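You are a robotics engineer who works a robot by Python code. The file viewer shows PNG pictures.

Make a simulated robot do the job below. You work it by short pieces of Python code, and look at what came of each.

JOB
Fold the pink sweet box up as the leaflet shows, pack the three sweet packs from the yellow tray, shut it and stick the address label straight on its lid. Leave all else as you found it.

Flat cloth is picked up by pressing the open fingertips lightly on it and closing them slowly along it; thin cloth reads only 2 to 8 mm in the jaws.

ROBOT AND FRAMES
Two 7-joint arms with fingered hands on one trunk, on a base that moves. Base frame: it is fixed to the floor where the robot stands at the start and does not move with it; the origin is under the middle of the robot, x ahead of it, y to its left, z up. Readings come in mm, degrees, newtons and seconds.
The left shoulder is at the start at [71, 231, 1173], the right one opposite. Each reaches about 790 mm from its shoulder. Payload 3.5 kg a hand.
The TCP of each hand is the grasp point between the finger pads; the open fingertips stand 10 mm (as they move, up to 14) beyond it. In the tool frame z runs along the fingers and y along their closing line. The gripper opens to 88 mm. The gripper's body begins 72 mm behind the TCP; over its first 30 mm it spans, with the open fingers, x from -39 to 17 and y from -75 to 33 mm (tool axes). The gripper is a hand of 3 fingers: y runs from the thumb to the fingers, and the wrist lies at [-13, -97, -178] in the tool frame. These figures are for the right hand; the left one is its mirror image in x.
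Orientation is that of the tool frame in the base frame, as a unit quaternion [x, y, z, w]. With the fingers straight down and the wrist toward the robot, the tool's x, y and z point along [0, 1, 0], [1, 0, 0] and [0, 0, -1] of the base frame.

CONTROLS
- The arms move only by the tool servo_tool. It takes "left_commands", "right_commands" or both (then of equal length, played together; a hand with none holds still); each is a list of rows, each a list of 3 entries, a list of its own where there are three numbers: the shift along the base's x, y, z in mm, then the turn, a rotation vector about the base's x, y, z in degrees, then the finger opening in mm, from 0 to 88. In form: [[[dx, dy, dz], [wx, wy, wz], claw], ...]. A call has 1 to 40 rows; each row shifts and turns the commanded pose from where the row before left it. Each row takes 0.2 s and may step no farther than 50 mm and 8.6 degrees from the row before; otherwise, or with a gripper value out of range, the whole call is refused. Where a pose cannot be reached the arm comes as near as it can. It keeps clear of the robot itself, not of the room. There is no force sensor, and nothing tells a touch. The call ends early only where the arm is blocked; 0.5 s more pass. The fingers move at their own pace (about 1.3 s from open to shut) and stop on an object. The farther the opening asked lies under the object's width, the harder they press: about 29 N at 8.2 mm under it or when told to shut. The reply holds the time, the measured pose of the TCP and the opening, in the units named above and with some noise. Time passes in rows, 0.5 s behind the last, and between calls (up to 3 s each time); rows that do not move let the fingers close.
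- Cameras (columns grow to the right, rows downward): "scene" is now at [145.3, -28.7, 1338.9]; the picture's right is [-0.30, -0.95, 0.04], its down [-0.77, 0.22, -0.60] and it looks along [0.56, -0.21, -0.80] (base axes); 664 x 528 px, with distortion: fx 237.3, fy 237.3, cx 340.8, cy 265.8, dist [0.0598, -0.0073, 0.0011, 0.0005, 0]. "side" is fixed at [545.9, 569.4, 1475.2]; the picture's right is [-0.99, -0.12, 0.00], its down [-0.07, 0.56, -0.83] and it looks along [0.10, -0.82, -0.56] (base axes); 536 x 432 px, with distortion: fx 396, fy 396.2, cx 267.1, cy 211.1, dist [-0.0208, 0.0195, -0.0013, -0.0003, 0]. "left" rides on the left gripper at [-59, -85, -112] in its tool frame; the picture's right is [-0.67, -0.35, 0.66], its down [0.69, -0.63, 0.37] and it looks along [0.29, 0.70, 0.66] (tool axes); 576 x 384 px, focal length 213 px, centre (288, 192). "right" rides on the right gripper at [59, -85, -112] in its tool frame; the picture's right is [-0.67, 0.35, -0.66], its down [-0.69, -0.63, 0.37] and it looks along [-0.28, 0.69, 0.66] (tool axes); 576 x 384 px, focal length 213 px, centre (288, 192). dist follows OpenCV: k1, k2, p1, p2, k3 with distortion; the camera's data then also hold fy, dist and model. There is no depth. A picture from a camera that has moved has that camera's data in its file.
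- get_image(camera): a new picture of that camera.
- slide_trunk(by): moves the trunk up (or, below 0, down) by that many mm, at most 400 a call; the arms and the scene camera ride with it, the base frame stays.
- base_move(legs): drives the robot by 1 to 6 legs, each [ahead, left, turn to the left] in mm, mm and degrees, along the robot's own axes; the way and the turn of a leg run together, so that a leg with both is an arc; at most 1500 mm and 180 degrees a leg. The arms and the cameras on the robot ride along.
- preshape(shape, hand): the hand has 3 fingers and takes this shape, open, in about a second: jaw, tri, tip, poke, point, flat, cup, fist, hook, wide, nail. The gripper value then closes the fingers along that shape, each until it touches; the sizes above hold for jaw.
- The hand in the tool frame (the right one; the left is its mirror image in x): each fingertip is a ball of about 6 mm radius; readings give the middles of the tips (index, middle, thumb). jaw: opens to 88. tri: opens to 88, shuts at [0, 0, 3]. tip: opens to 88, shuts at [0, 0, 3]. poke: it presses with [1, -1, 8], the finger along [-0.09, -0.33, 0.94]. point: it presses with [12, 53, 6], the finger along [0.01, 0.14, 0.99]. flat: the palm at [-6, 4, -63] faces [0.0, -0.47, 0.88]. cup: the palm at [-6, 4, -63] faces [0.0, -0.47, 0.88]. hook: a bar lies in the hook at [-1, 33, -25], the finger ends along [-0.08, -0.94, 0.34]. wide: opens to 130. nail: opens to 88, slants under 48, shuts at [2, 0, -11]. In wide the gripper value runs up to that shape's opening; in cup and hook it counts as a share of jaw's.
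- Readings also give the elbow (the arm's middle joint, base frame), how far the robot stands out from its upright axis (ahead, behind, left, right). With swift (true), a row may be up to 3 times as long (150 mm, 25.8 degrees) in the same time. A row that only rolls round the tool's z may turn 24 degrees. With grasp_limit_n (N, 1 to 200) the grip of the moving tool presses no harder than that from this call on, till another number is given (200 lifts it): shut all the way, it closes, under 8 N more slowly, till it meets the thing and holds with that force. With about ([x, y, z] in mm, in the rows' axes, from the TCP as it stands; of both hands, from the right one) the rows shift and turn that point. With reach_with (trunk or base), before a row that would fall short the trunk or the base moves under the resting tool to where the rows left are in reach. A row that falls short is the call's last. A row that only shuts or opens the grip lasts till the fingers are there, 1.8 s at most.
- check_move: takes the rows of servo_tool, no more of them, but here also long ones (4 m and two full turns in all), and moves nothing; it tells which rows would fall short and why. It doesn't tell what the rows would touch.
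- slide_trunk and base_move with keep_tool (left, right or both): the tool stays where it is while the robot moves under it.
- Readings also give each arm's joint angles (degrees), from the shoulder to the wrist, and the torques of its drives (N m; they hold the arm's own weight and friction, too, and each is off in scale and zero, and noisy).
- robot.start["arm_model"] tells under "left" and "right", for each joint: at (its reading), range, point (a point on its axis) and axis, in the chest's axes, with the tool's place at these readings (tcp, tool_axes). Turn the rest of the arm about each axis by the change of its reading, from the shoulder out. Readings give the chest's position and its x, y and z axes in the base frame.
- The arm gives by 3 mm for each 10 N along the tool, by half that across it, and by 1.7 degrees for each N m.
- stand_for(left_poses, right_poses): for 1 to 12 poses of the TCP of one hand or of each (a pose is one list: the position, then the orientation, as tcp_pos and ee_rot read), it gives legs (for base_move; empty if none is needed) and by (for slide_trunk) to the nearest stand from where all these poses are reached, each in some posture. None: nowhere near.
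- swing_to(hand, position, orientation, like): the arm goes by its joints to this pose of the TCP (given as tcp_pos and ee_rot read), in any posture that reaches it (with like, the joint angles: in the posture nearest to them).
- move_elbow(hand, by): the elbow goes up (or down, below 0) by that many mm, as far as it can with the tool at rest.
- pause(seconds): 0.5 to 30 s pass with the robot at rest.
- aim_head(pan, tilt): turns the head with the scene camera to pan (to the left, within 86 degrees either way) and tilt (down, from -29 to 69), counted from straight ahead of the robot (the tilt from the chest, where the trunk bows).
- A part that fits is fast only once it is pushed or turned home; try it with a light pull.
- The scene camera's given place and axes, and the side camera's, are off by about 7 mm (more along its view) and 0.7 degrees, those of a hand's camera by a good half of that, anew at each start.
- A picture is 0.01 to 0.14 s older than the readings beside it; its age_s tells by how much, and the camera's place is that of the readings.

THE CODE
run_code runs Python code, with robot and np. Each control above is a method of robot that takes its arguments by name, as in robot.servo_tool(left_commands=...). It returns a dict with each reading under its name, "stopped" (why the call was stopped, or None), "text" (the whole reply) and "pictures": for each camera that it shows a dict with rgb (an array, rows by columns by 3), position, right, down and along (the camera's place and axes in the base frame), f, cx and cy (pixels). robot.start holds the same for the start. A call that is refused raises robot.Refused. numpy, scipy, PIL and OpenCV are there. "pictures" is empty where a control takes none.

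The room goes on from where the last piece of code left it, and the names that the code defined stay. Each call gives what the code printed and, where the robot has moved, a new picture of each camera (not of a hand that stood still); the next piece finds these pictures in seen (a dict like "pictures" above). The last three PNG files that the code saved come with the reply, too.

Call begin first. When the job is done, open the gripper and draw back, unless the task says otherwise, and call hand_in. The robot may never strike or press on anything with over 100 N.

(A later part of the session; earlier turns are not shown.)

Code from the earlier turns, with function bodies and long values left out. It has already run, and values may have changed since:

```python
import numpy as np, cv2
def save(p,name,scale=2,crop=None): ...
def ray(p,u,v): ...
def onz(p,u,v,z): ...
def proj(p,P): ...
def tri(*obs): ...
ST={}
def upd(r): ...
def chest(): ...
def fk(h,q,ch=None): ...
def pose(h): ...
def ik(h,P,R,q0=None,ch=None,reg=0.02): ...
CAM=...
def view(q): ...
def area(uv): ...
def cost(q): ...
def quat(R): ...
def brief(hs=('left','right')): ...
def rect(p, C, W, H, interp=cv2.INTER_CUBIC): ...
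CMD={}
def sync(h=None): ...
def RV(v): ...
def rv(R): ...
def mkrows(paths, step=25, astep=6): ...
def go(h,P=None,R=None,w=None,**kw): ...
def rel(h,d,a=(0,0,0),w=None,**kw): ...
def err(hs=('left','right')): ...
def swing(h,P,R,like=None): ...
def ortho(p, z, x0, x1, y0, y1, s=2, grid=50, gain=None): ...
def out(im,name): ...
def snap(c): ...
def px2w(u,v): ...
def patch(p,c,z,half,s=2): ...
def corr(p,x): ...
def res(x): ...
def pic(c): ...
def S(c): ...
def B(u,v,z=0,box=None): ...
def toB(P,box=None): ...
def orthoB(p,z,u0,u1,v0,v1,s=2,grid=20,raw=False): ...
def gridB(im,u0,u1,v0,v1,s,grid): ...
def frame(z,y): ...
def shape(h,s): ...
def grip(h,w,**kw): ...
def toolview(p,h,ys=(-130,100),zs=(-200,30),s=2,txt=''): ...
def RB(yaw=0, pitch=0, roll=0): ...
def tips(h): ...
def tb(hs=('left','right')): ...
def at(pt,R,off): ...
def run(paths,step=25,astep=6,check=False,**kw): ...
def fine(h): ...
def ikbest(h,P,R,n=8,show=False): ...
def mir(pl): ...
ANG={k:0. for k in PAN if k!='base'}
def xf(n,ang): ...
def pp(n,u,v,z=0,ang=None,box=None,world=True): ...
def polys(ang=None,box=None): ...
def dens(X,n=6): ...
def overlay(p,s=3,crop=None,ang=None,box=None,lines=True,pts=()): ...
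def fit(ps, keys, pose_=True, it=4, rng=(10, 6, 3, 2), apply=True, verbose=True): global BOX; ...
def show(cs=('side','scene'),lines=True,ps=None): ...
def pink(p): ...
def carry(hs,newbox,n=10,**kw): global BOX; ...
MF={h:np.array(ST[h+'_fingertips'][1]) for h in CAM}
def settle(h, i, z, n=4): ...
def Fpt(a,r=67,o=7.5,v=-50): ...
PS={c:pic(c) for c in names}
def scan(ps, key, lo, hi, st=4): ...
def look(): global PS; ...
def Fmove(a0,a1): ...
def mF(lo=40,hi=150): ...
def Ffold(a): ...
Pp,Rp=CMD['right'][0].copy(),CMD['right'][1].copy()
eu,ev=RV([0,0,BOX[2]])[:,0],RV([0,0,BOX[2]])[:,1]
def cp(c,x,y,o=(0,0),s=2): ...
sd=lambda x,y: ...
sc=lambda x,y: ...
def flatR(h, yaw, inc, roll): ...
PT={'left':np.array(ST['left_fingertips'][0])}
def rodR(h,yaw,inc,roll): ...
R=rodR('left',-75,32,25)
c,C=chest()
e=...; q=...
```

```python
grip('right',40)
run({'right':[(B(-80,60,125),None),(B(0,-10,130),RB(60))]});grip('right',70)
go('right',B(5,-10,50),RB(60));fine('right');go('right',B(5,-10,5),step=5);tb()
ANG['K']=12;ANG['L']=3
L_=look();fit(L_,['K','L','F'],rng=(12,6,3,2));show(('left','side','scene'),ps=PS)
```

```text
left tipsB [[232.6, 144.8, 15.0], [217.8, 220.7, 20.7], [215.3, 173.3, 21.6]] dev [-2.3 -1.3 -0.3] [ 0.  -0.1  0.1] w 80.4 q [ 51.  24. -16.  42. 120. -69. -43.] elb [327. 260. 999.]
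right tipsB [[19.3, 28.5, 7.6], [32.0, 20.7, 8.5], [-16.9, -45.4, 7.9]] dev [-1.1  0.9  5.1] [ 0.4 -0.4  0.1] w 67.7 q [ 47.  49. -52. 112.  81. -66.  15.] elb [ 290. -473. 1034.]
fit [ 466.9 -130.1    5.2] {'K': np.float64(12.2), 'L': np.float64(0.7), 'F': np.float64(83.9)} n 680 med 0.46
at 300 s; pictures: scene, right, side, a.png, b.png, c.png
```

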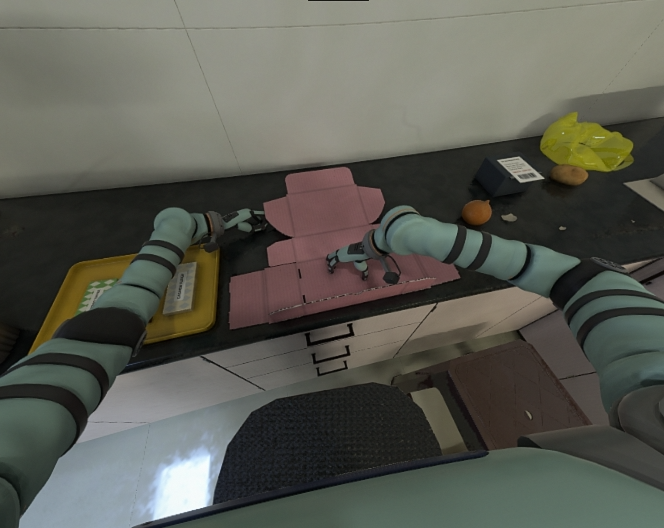

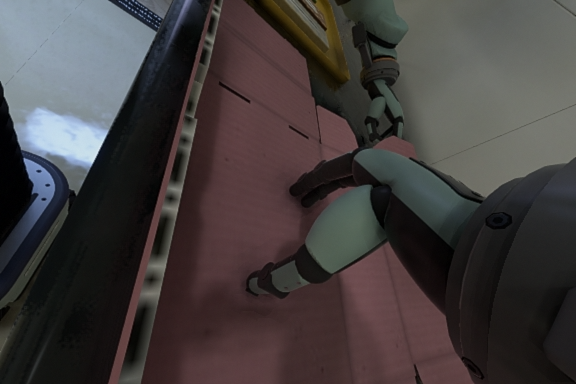

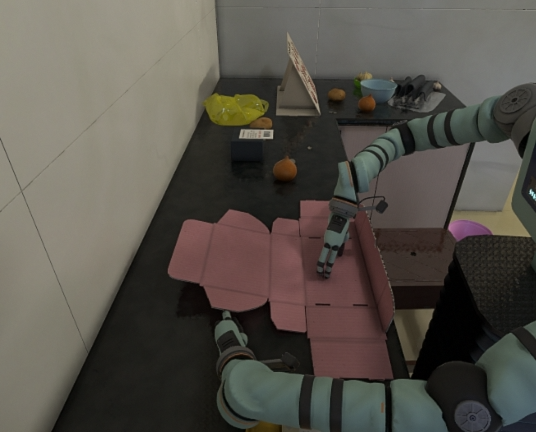

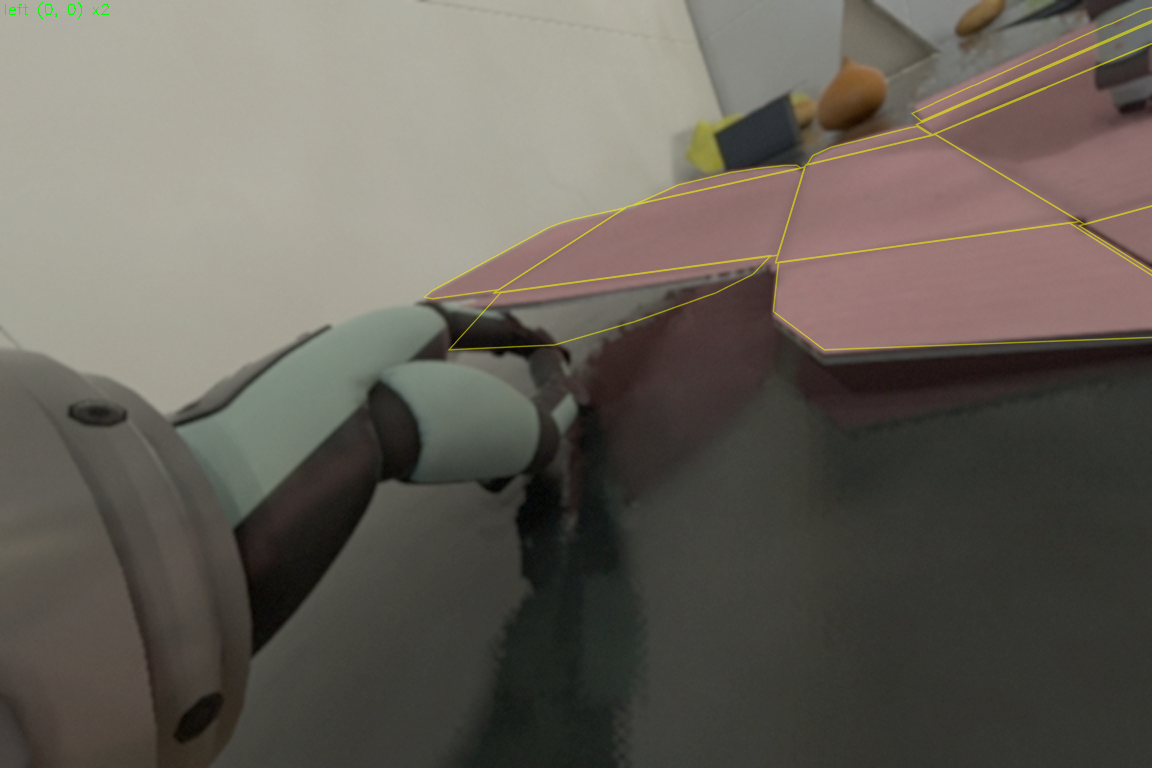

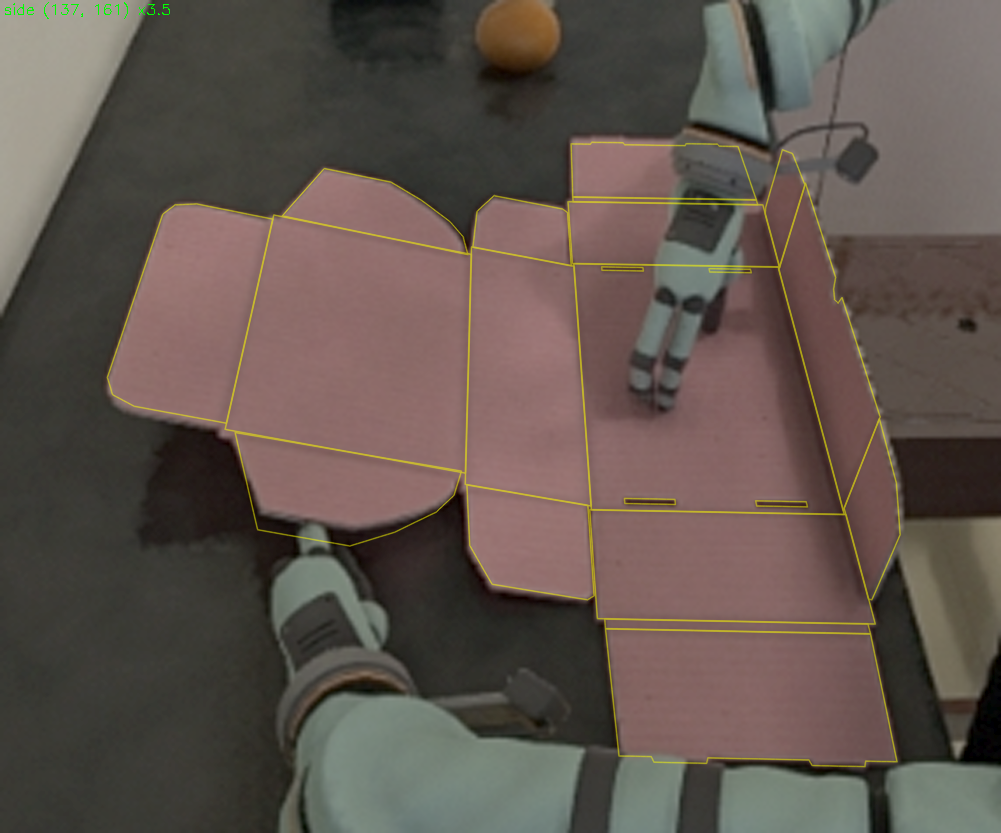

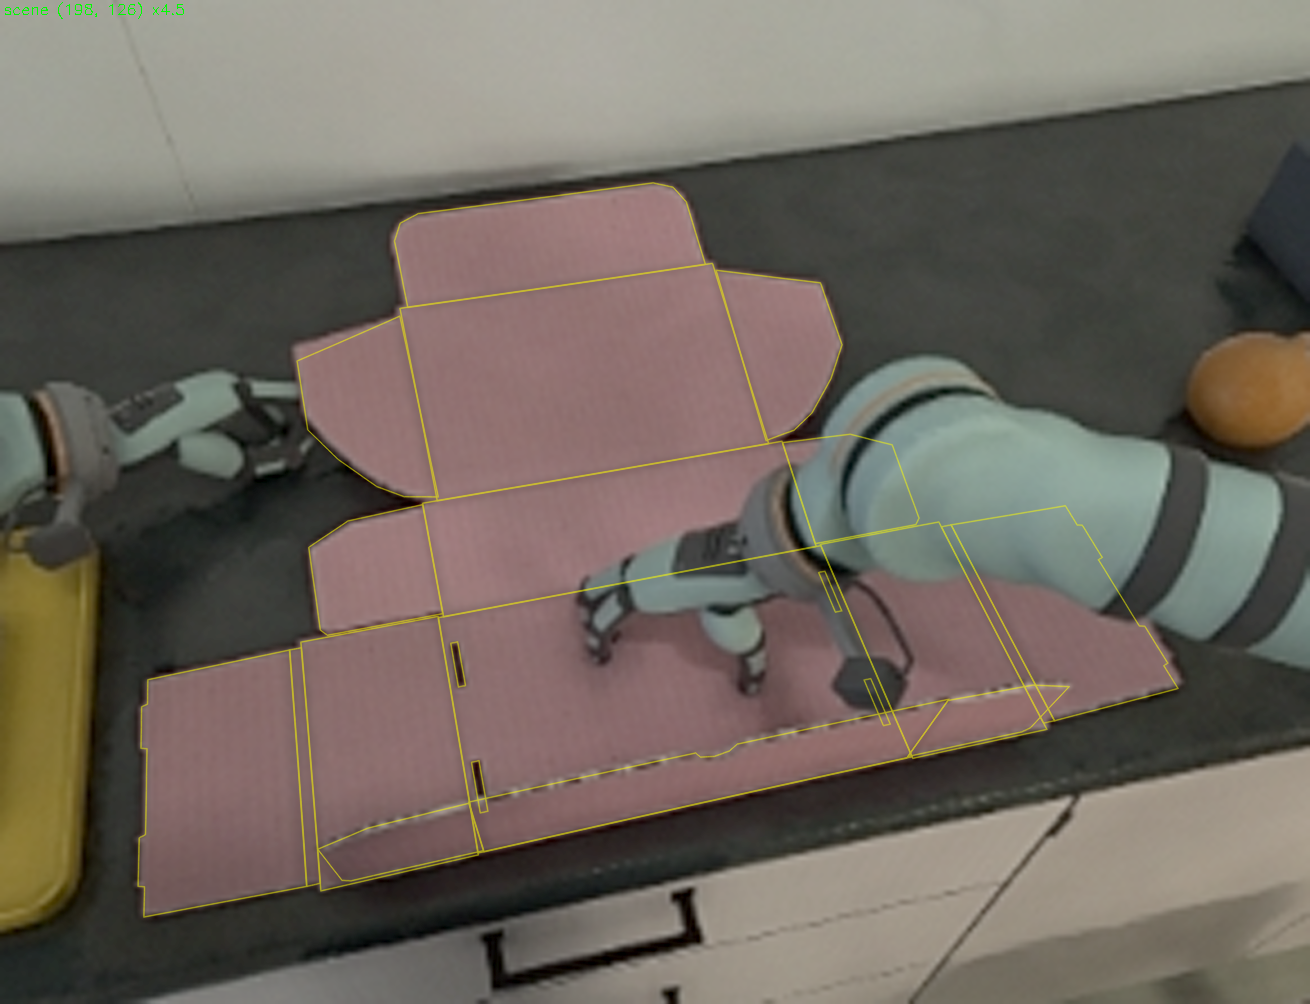

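```python
def Kpt(phi):
    r=np.interp(phi,[5,30,60,130],[161,150,125,115]);v=np.interp(phi,[5,30,60,130],[145,125,98,92])
    inc=np.interp(phi,[5,30,60,90,130],[32,20,10,12,18]);yaw=np.interp(phi,[5,30,60,90,130],[-75,-78,-88,-98,-100])
    a=np.radians(phi);return at(B(74+r*np.cos(a),v,r*np.sin(a)),rodR('left',yaw,inc,25),PT['left'])
q=np.array(ST['left_joint angles'])
for phi in (20,40,60,80,100,120):
    q,e=ik('left',*Kpt(phi),q0=q);print(phi,q.round(0),round(e,1),fk('left',q)[2][3].round(0))
run({'left':[Kpt(p) for p in np.arange(8,71,3)]},step=10);tb()
ANG['K']=66;ANG['L']=10;ANG['Wl']=8
L_=look();fit(L_,['K','L','Wl','T'],rng=(12,6,3,2));show(('left','side','scene'),ps=PS)
```

```text
20 [ 47.  23. -14.  50. 124. -70. -42.] 0.0 [316. 266. 987.]
40 [ 42.  23. -13.  60. 129. -72. -40.] 0.0 [297. 270. 969.]
60 [ 39.  21. -12.  65. 136. -77. -40.] 0.0 [281. 264. 953.]
80 [ 37.  24. -15.  73. 138. -81. -34.] 0.0 [271. 280. 951.]
100 [ 33.  26. -18.  82. 137. -81. -31.] 0.0 [252. 295. 943.]
120 [ 27.  28. -19.  90. 132. -78. -29.] 0.0 [226. 307. 933.]
left tipsB [[117.8, 100.4, 115.4], [124.8, 173.9, 92.5], [110.7, 132.7, 110.1]] dev [-1.4  1.5  0.7] [ 0.1  0.4 -0.1] w 0.0 q [ 37.  23. -14.  70. 137. -78. -36.] elb [274. 274. 953.]
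right tipsB [[21.4, 30.9, 6.7], [34.8, 23.7, 7.1], [-14.3, -41.4, 8.0]] dev [-1.1  1.1  5.4] [ 0.4 -0.4  0.1] w 68.2 q [ 47.  49. -52. 112.  81. -66.  16.] elb [ 290. -473. 1034.]
fit [ 466.8 -130.     5.1] {'K': np.float64(71.3), 'L': np.float64(5.8), 'Wl': np.float64(16.7), 'T': np.float64(-0.9)} n 746 med 0.56
at 305 s; pictures: scene, left, side, a.png, b.png, c.png
```

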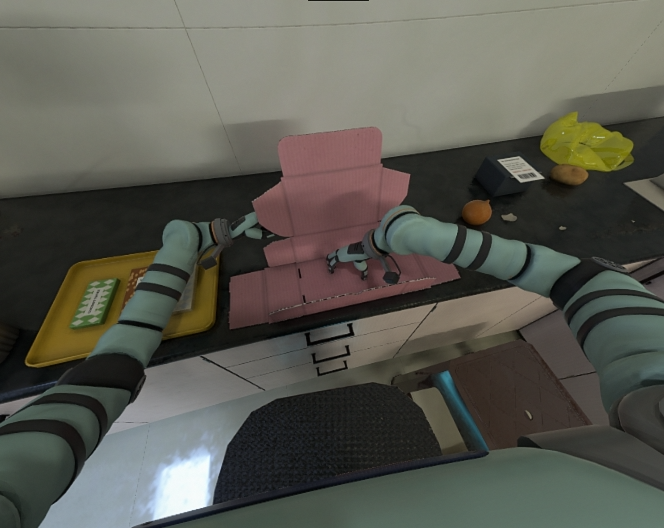

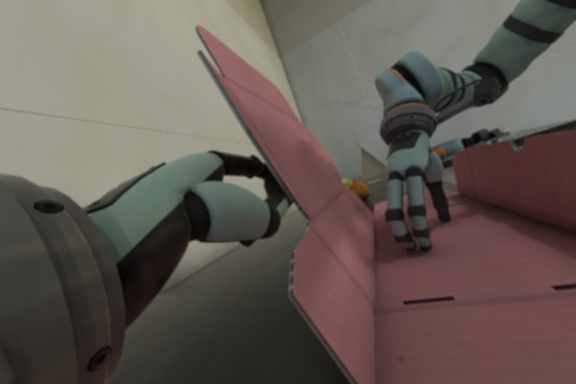

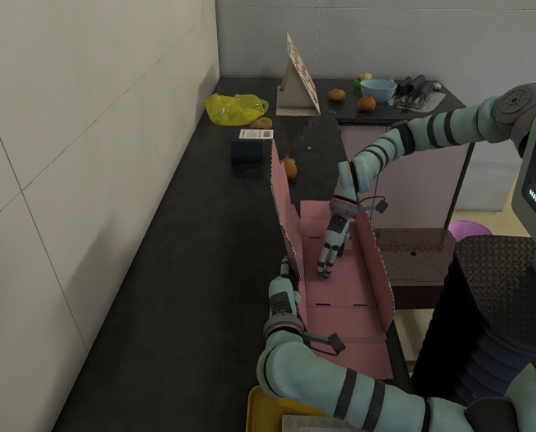

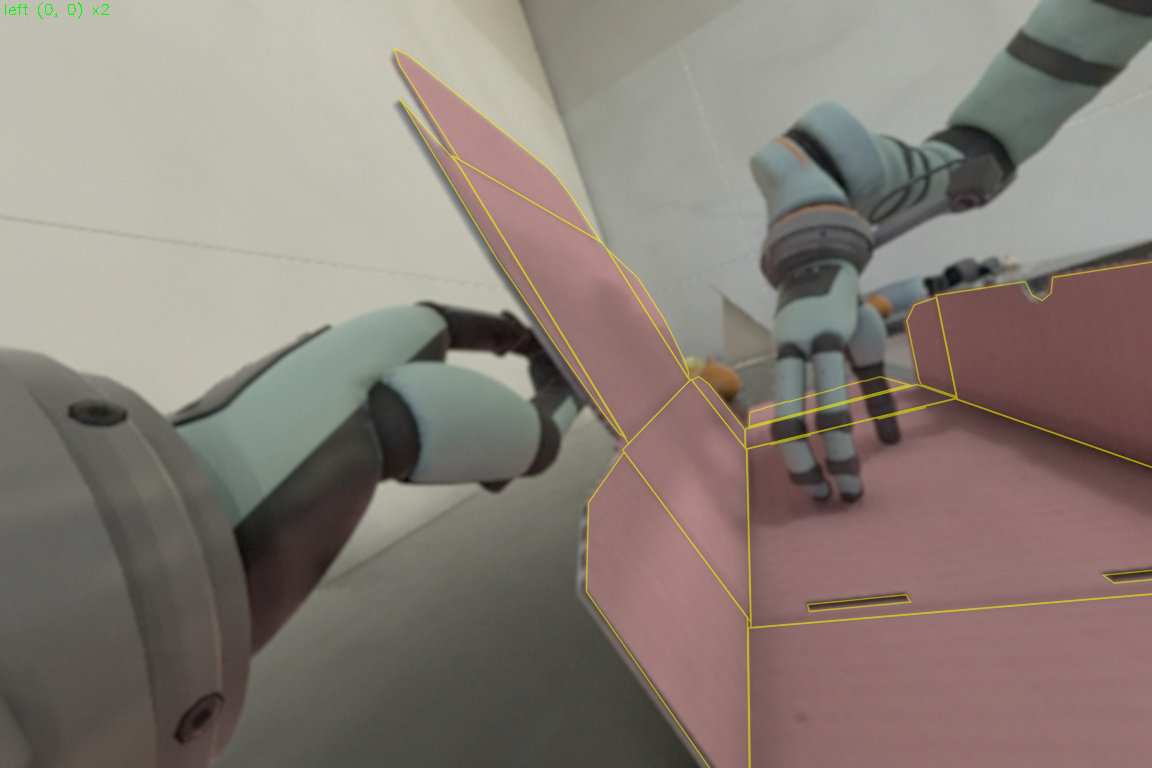

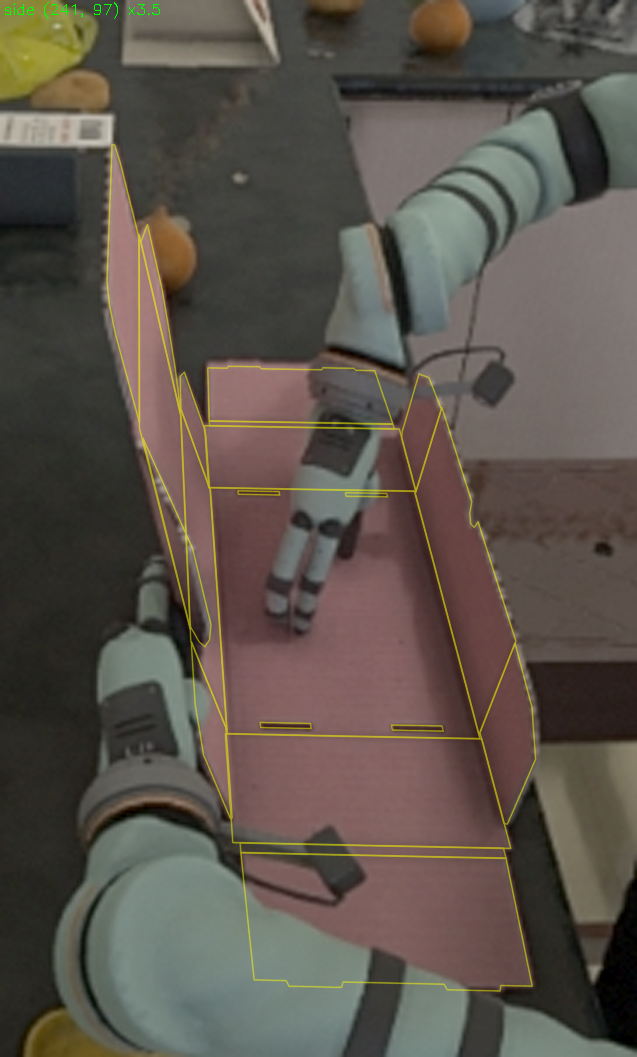

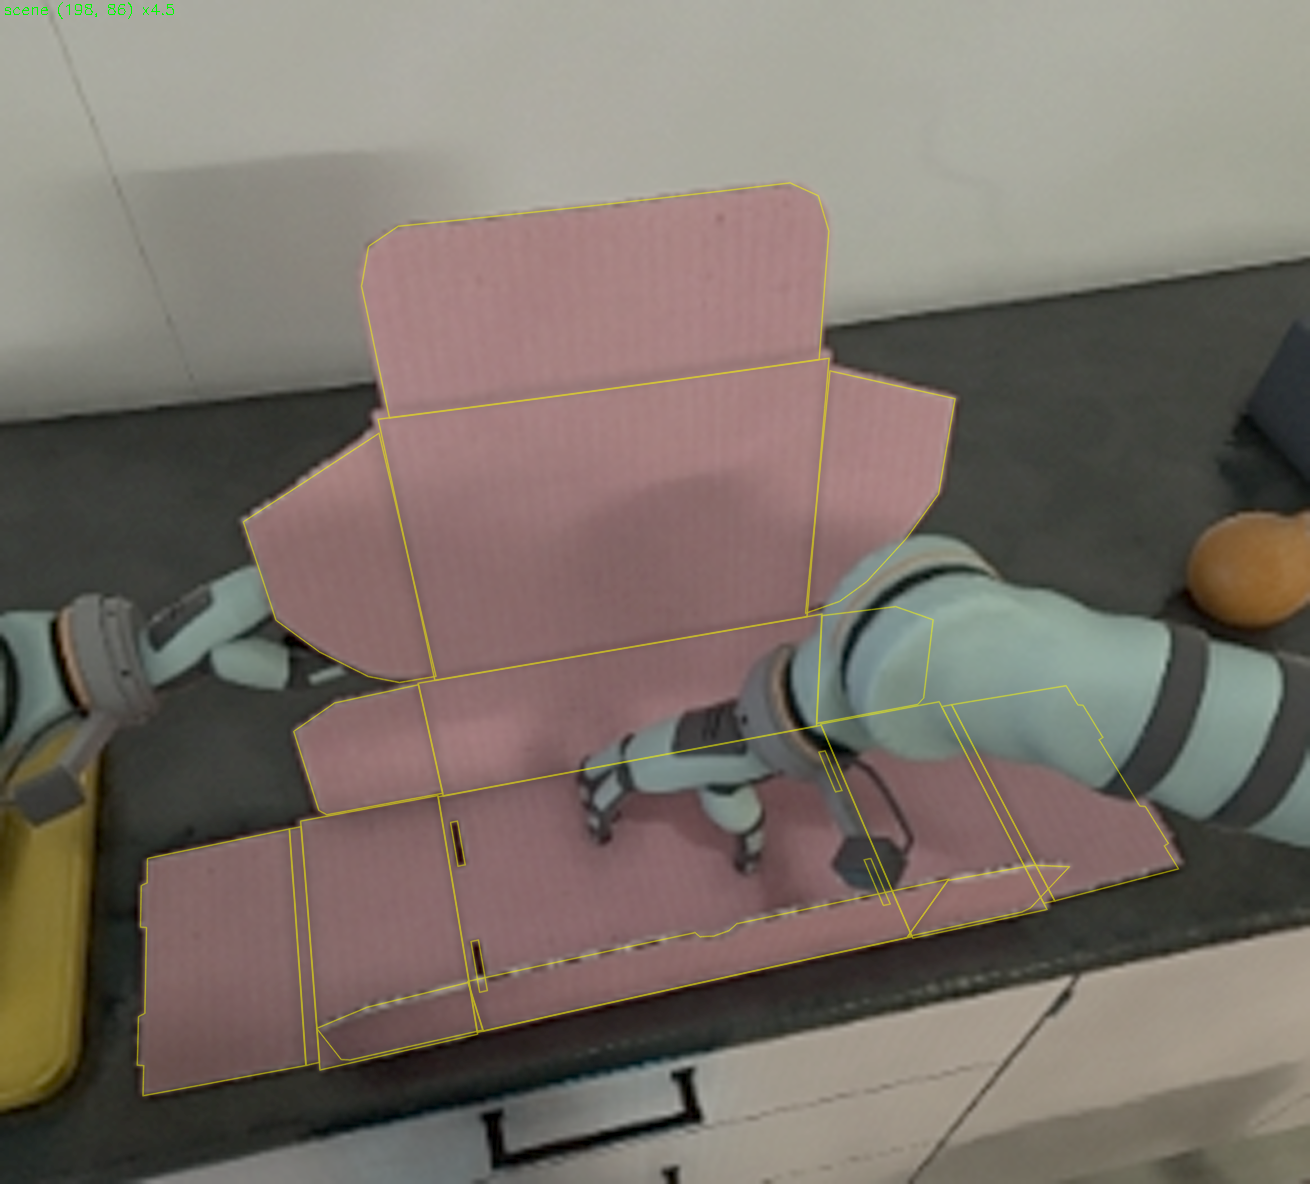

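```python
r=upd(robot.move_elbow(hand='left',by=70));tb(('left',))
run({'left':[Kpt(p) for p in np.arange(68,40,-3)]},step=10)
L_=look();scan(L_,'K',30,70);ANG['L']=0;ANG['Wl']=3;fit(L_,['K','L','Wl','T'],rng=(12,6,3,2))
run({'right':[(CMD['right'][0]+[0,0,15],None),(B(-10,-110,110),RB(75,-8))]},step=12)
shape('right','flat')
Rh=RB(75,-8)
go('right',*at(B(-12,-10,30),Rh,MF['right']));fine('right');go('right',*at(B(-12,-10,-3),Rh,MF['right']),step=6);tb()
L_=look();fit(L_,['K','L','Wl','T'],rng=(12,6,3,2));show(('left','side','scene'),ps=PS)
```

```text
left tipsB [[117.9, 99.5, 114.9], [124.5, 174.0, 92.7], [109.2, 132.9, 111.3]] dev [-1.4  1.5  0.9] [ 0.1  0.4 -0.1] w 80.6 q [ 44.  37. -40.  70. 162. -62. -55.] elb [ 293.  323. 1000.]
fit [ 466.8 -129.4    5.2] {'K': np.float64(46.4), 'L': np.float64(0.5), 'Wl': np.float64(13.6), 'T': np.float64(-1.5)} n 752 med 0.51
left tipsB [[178.2, 114.4, 92.4], [172.8, 190.7, 76.4], [164.2, 146.1, 90.7]] dev [-1.1 -0.5 -0.7] [ 0.1 -0.2  0. ] w 0.0 q [ 44.  29. -25.  61. 141. -65. -46.] elb [301. 294. 987.]
right tipsB [[-32.0, -11.3, 8.7], [-11.0, -6.0, 4.6], [-63.2, -35.7, 29.9]] dev [0.3 1.3 3.1] [ 1.3 -0.1 -0.1] w 80.3 q [ 42.  61. -50. 115.  98. -70.  -9.] elb [ 248. -525. 1066.]
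fit [ 465.1 -131.4    5.8] {'K': np.float64(45.2), 'L': np.float64(0.5), 'Wl': np.float64(13.8), 'T': np.float64(-0.8)} n 785 med 0.46
at 317 s; pictures: scene, right, left, side, a.png, b.png, c.png
```

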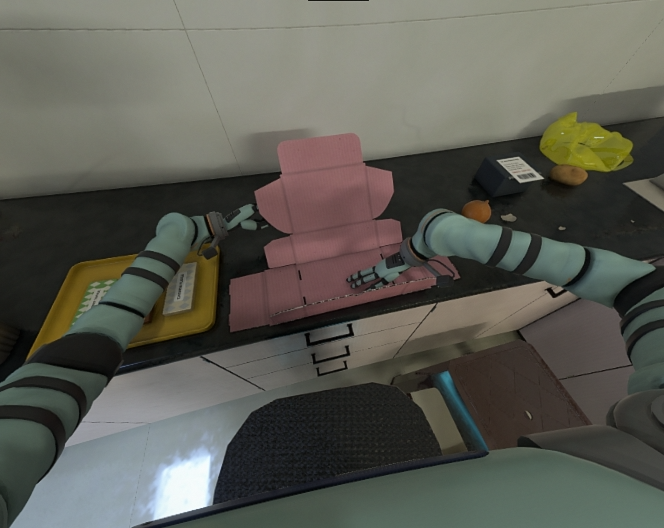

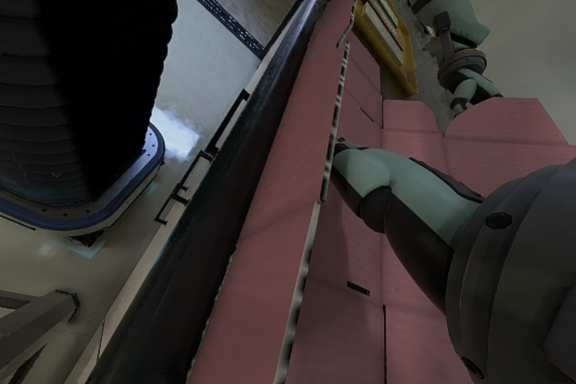

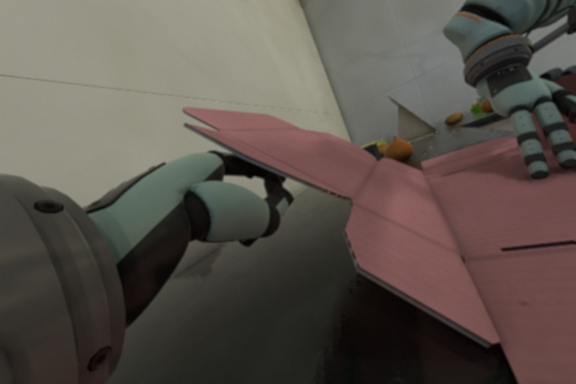

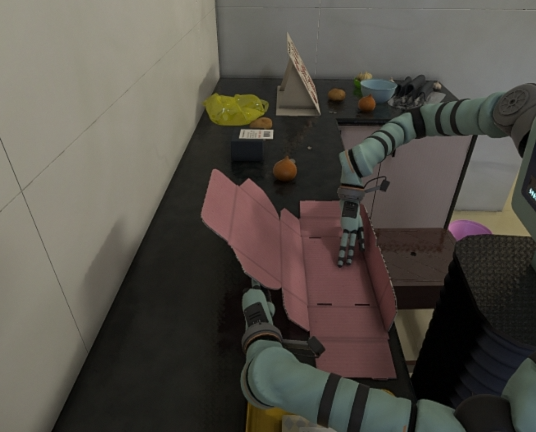

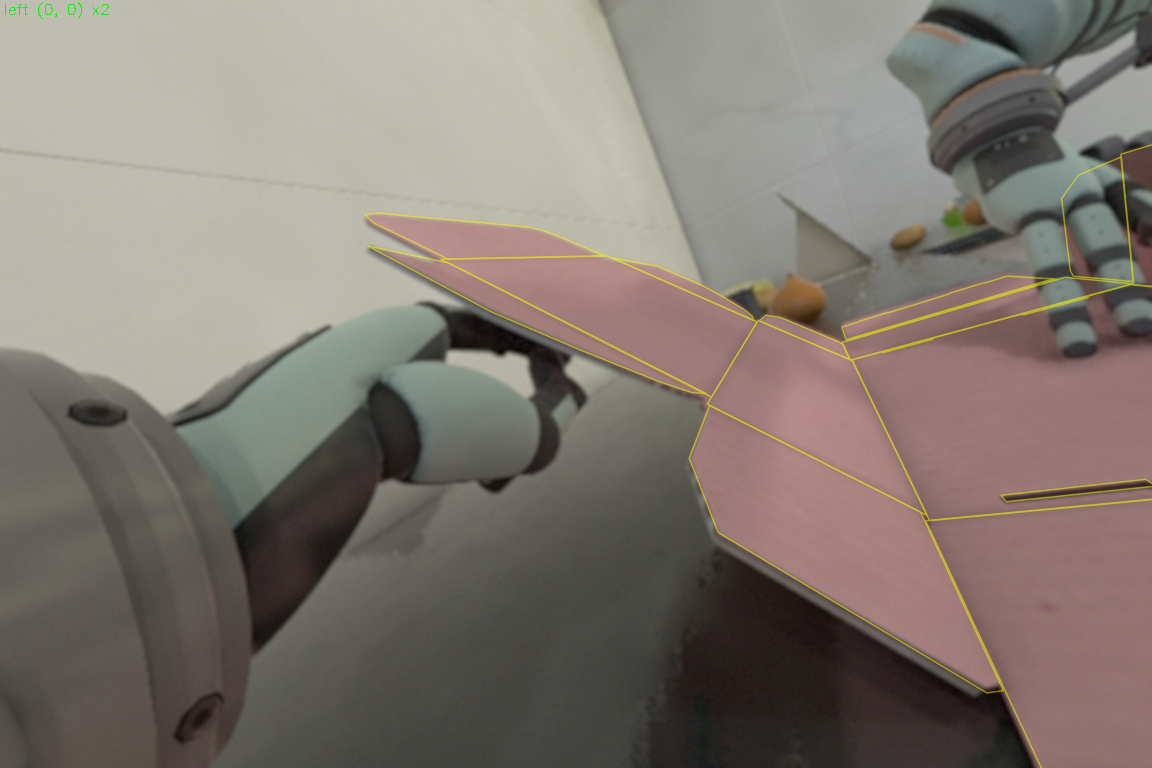

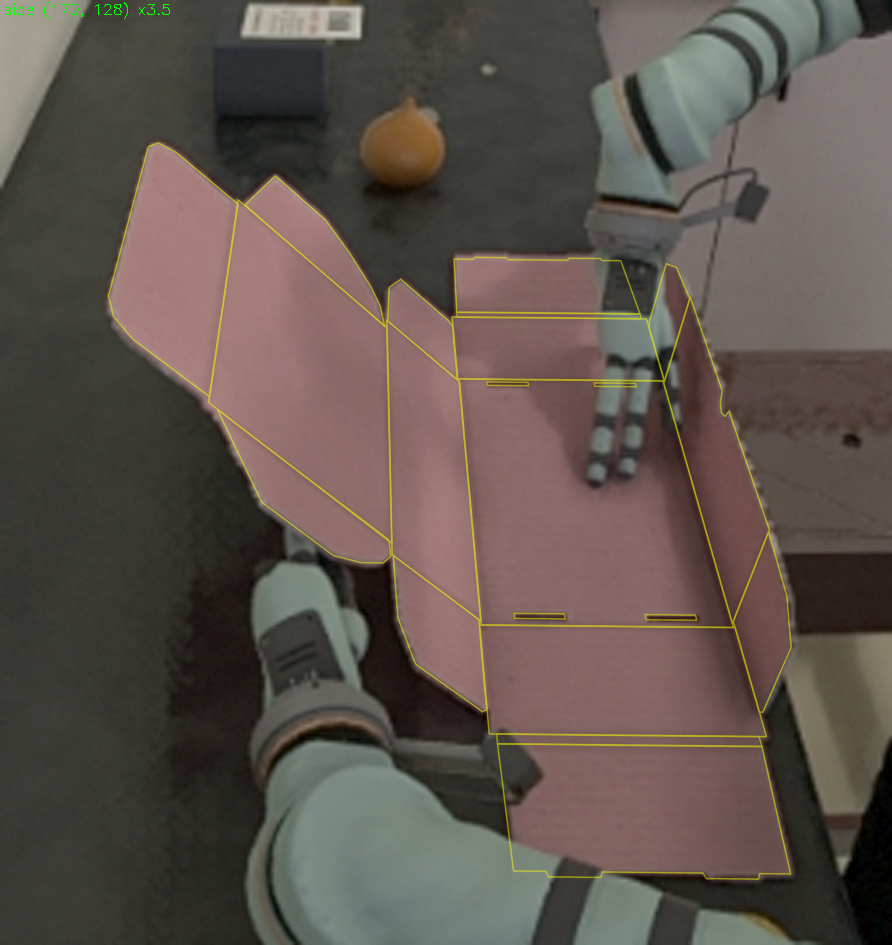

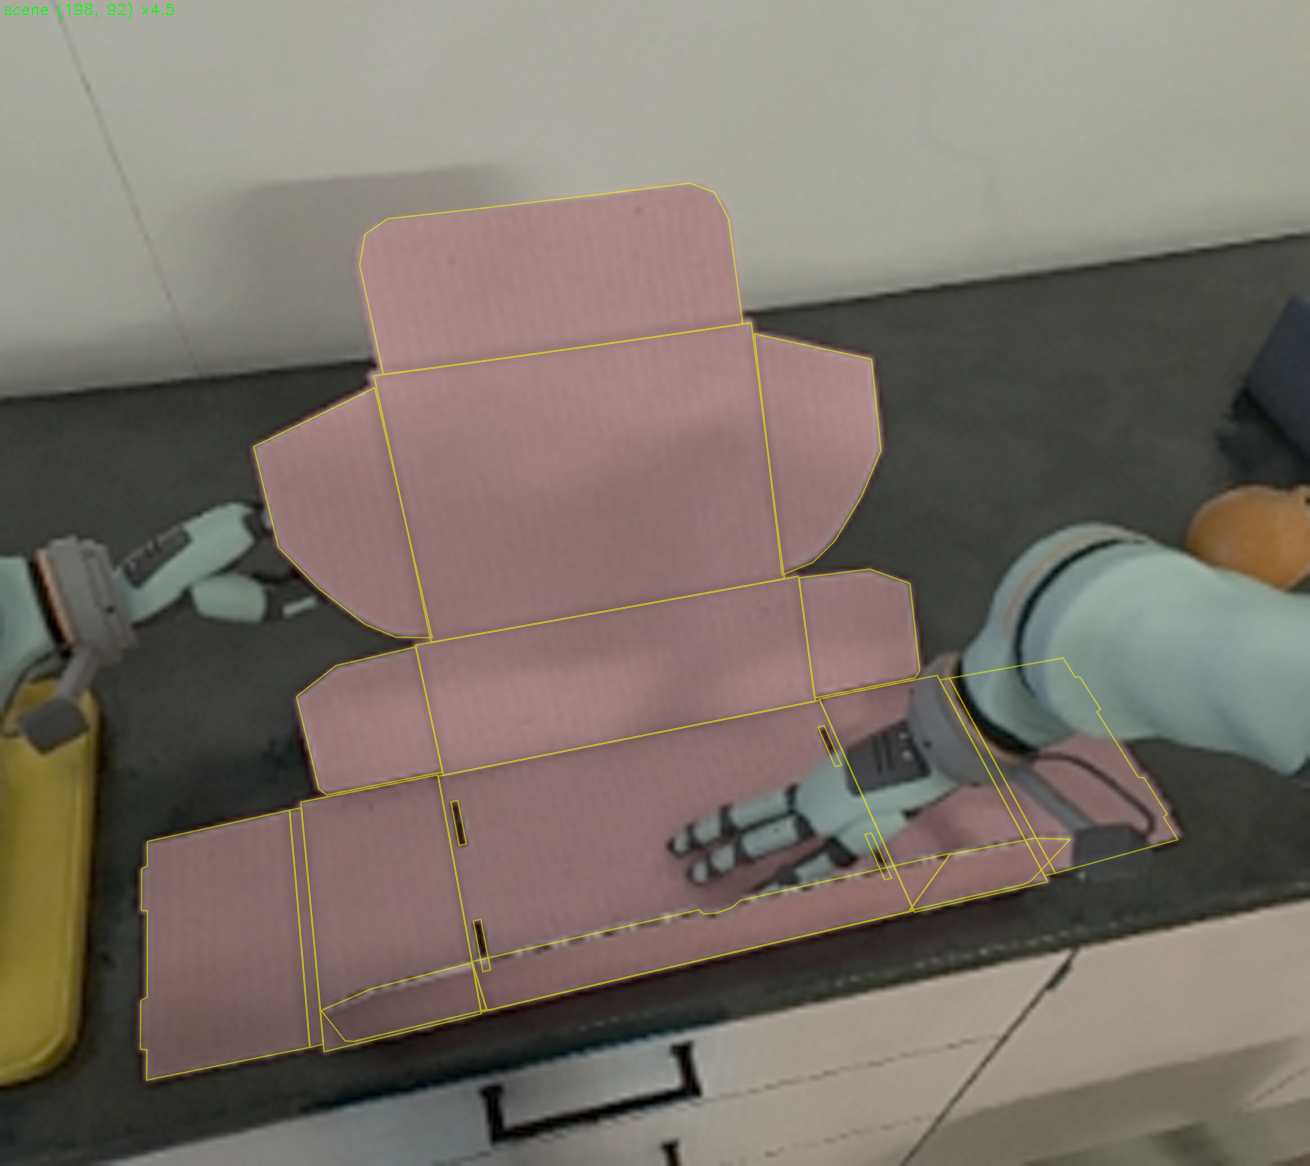

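```python
rel('right',[0,0,-3],step=3)
run({'left':[Kpt(p) for p in np.arange(44,96,3)]},step=10)
ANG['K']=95;ANG['L']=7;L_=look();fit(L_,['K','L','Wl','T'],rng=(12,6,3,2));tb()
run({'left':[Kpt(p) for p in np.arange(98,111,3)]},step=10)
ANG['K']=110;L_=look();fit(L_,['K','L','Wl','T'],rng=(12,6,3,2));tb();show(('left','side','scene'),ps=PS)
```

```text
fit [ 463.3 -131.8    5.9] {'K': np.float64(98.5), 'L': np.float64(3.2), 'Wl': np.float64(12.4), 'T': np.float64(-2.8)} n 728 med 0.68
left tipsB [[62.9, 98.6, 119.8], [79.2, 172.1, 98.9], [58.5, 132.8, 116.1]] dev [-1.9  2.4 -0.4] [-0.1  0.4 -0.1] w 0.0 q [ 35.  33. -27.  82. 145. -72. -38.] elb [259. 319. 969.]
right tipsB [[-26.7, -7.2, 8.8], [-5.6, -3.9, 3.3], [-58.4, -31.7, 29.2]] dev [2.3 3.3 4.4] [ 2.5 -0.7  0. ] w 80.3 q [ 41.  61. -49. 114.  99. -69. -11.] elb [ 243. -527. 1062.]
fit [ 463.4 -131.5    5.8] {'K': np.float64(113.4), 'L': np.float64(2.0), 'Wl': np.float64(12.3), 'T': np.float64(3.0)} n 712 med 0.71
left tipsB [[31.0, 95.3, 111.8], [49.0, 169.7, 95.5], [27.4, 130.1, 110.9]] dev [-1.2  1.2  2. ] [ 0.   0.1 -0.4] w 80.3 q [ 32.  35. -28.  90. 141. -69. -37.] elb [243. 332. 961.]
right tipsB [[-26.4, -7.3, 8.6], [-5.3, -4.0, 3.1], [-58.1, -31.8, 29.1]] dev [2.5 3.5 4.4] [ 2.4 -0.7 -0.1] w 80.3 q [ 41.  61. -49. 114.  99. -69. -11.] elb [ 243. -527. 1062.]
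at 324 s; pictures: scene, left, side, a.png, b.png, c.png
```

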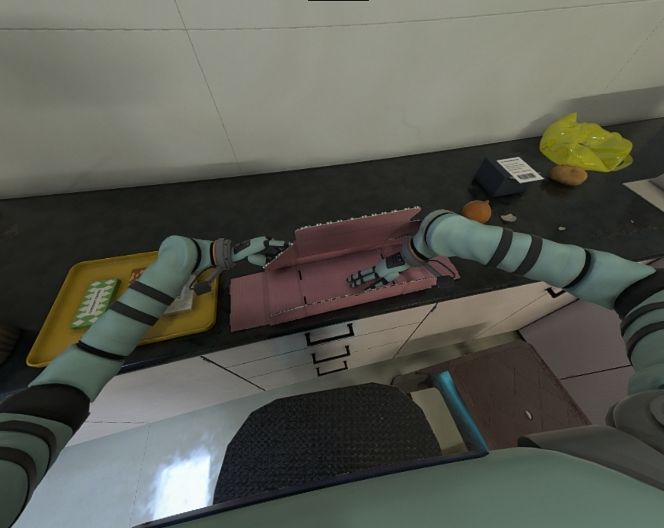

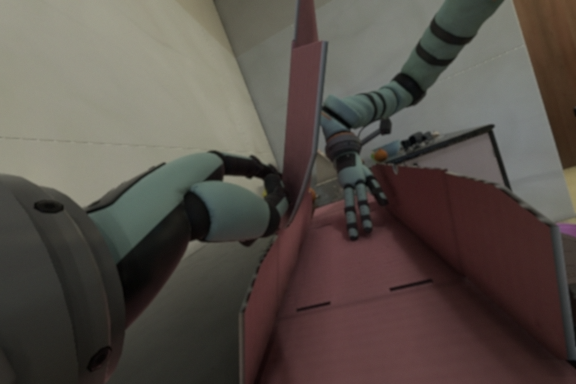

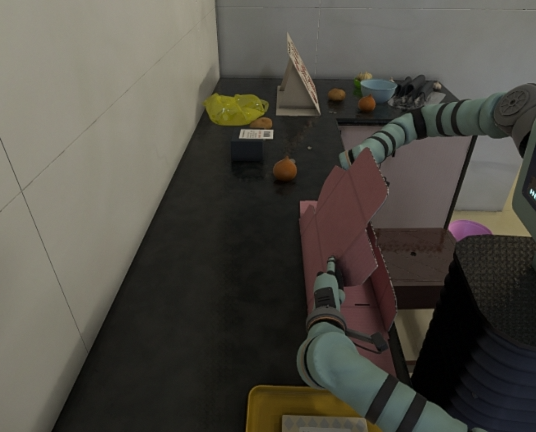

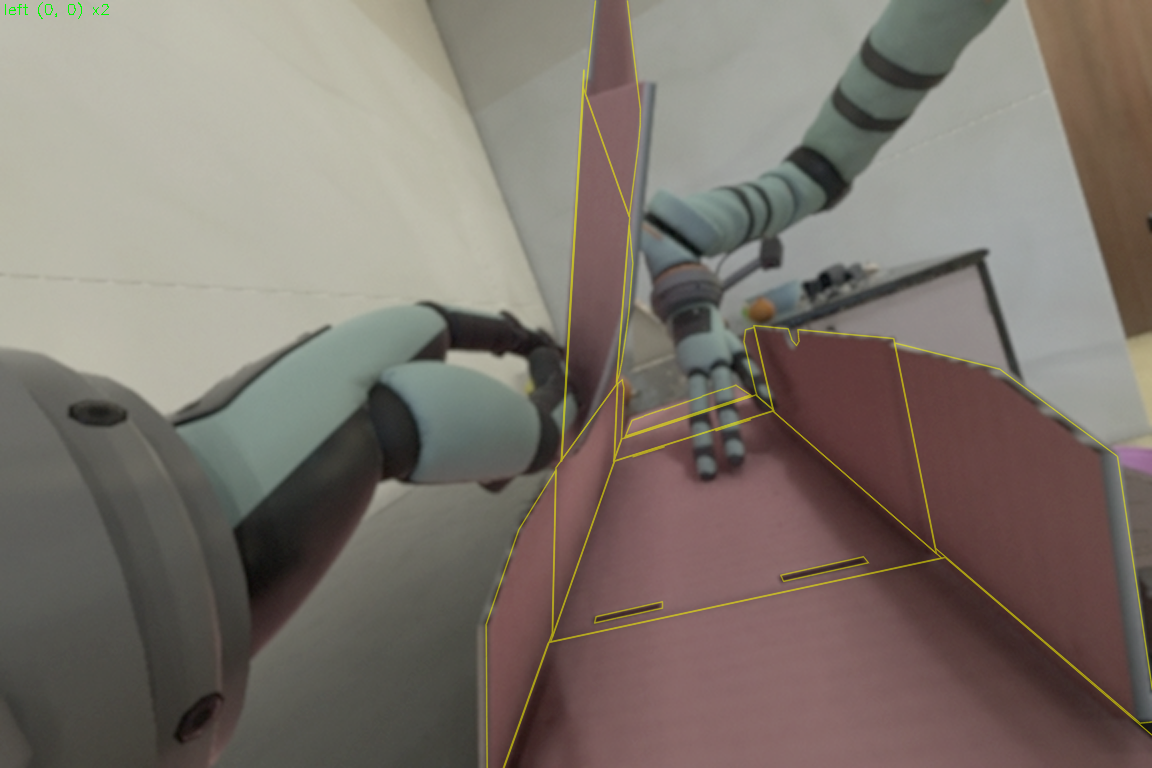

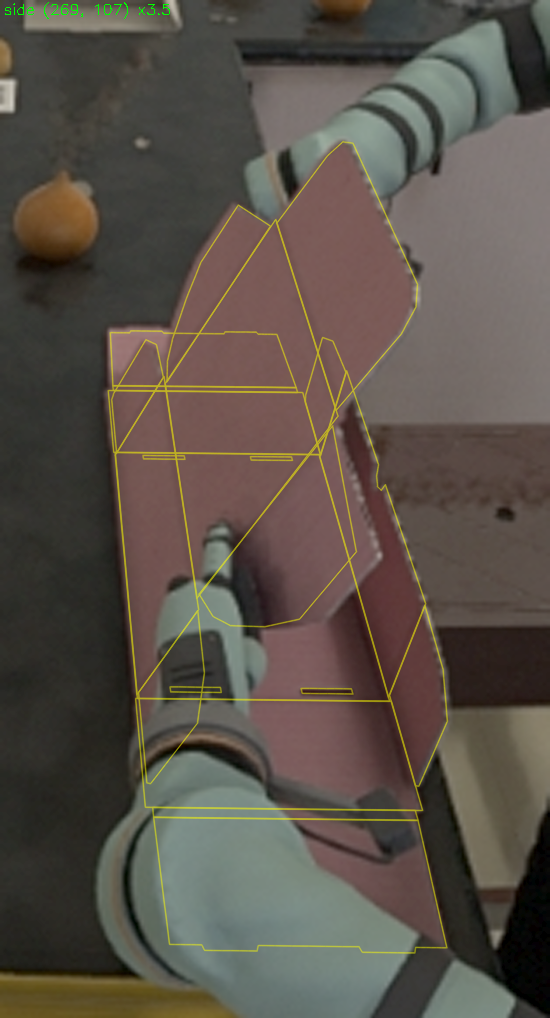

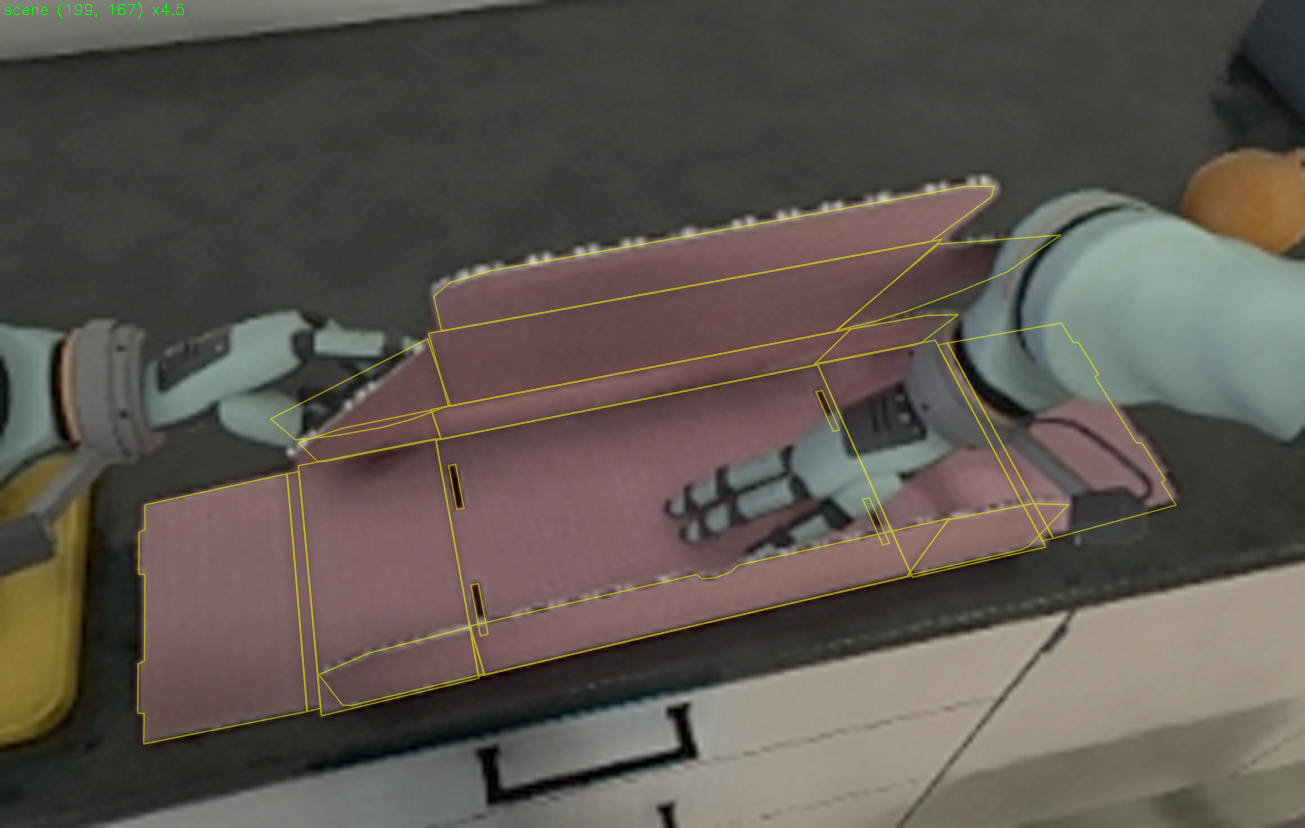

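```python
run({'left':[Kpt(p) for p in np.arange(107,64,-3)]},step=10)
ANG['K']=85;ANG['L']=0;ANG['T']=0;ANG['Wl']=10;L_=look();fit(L_,['K','L','Wl','T','F'],rng=(12,6,3,2));show(('left','side','scene'),ps=PS)
```

```text
fit [ 463.2 -131.8    6. ] {'K': np.float64(71.0), 'L': np.float64(1.0), 'Wl': np.float64(-345.5), 'T': np.float64(-353.0), 'F': np.float64(84.6)} n 724 med 0.59
at 327 s; pictures: scene, left, side, a.png, b.png, c.png
```

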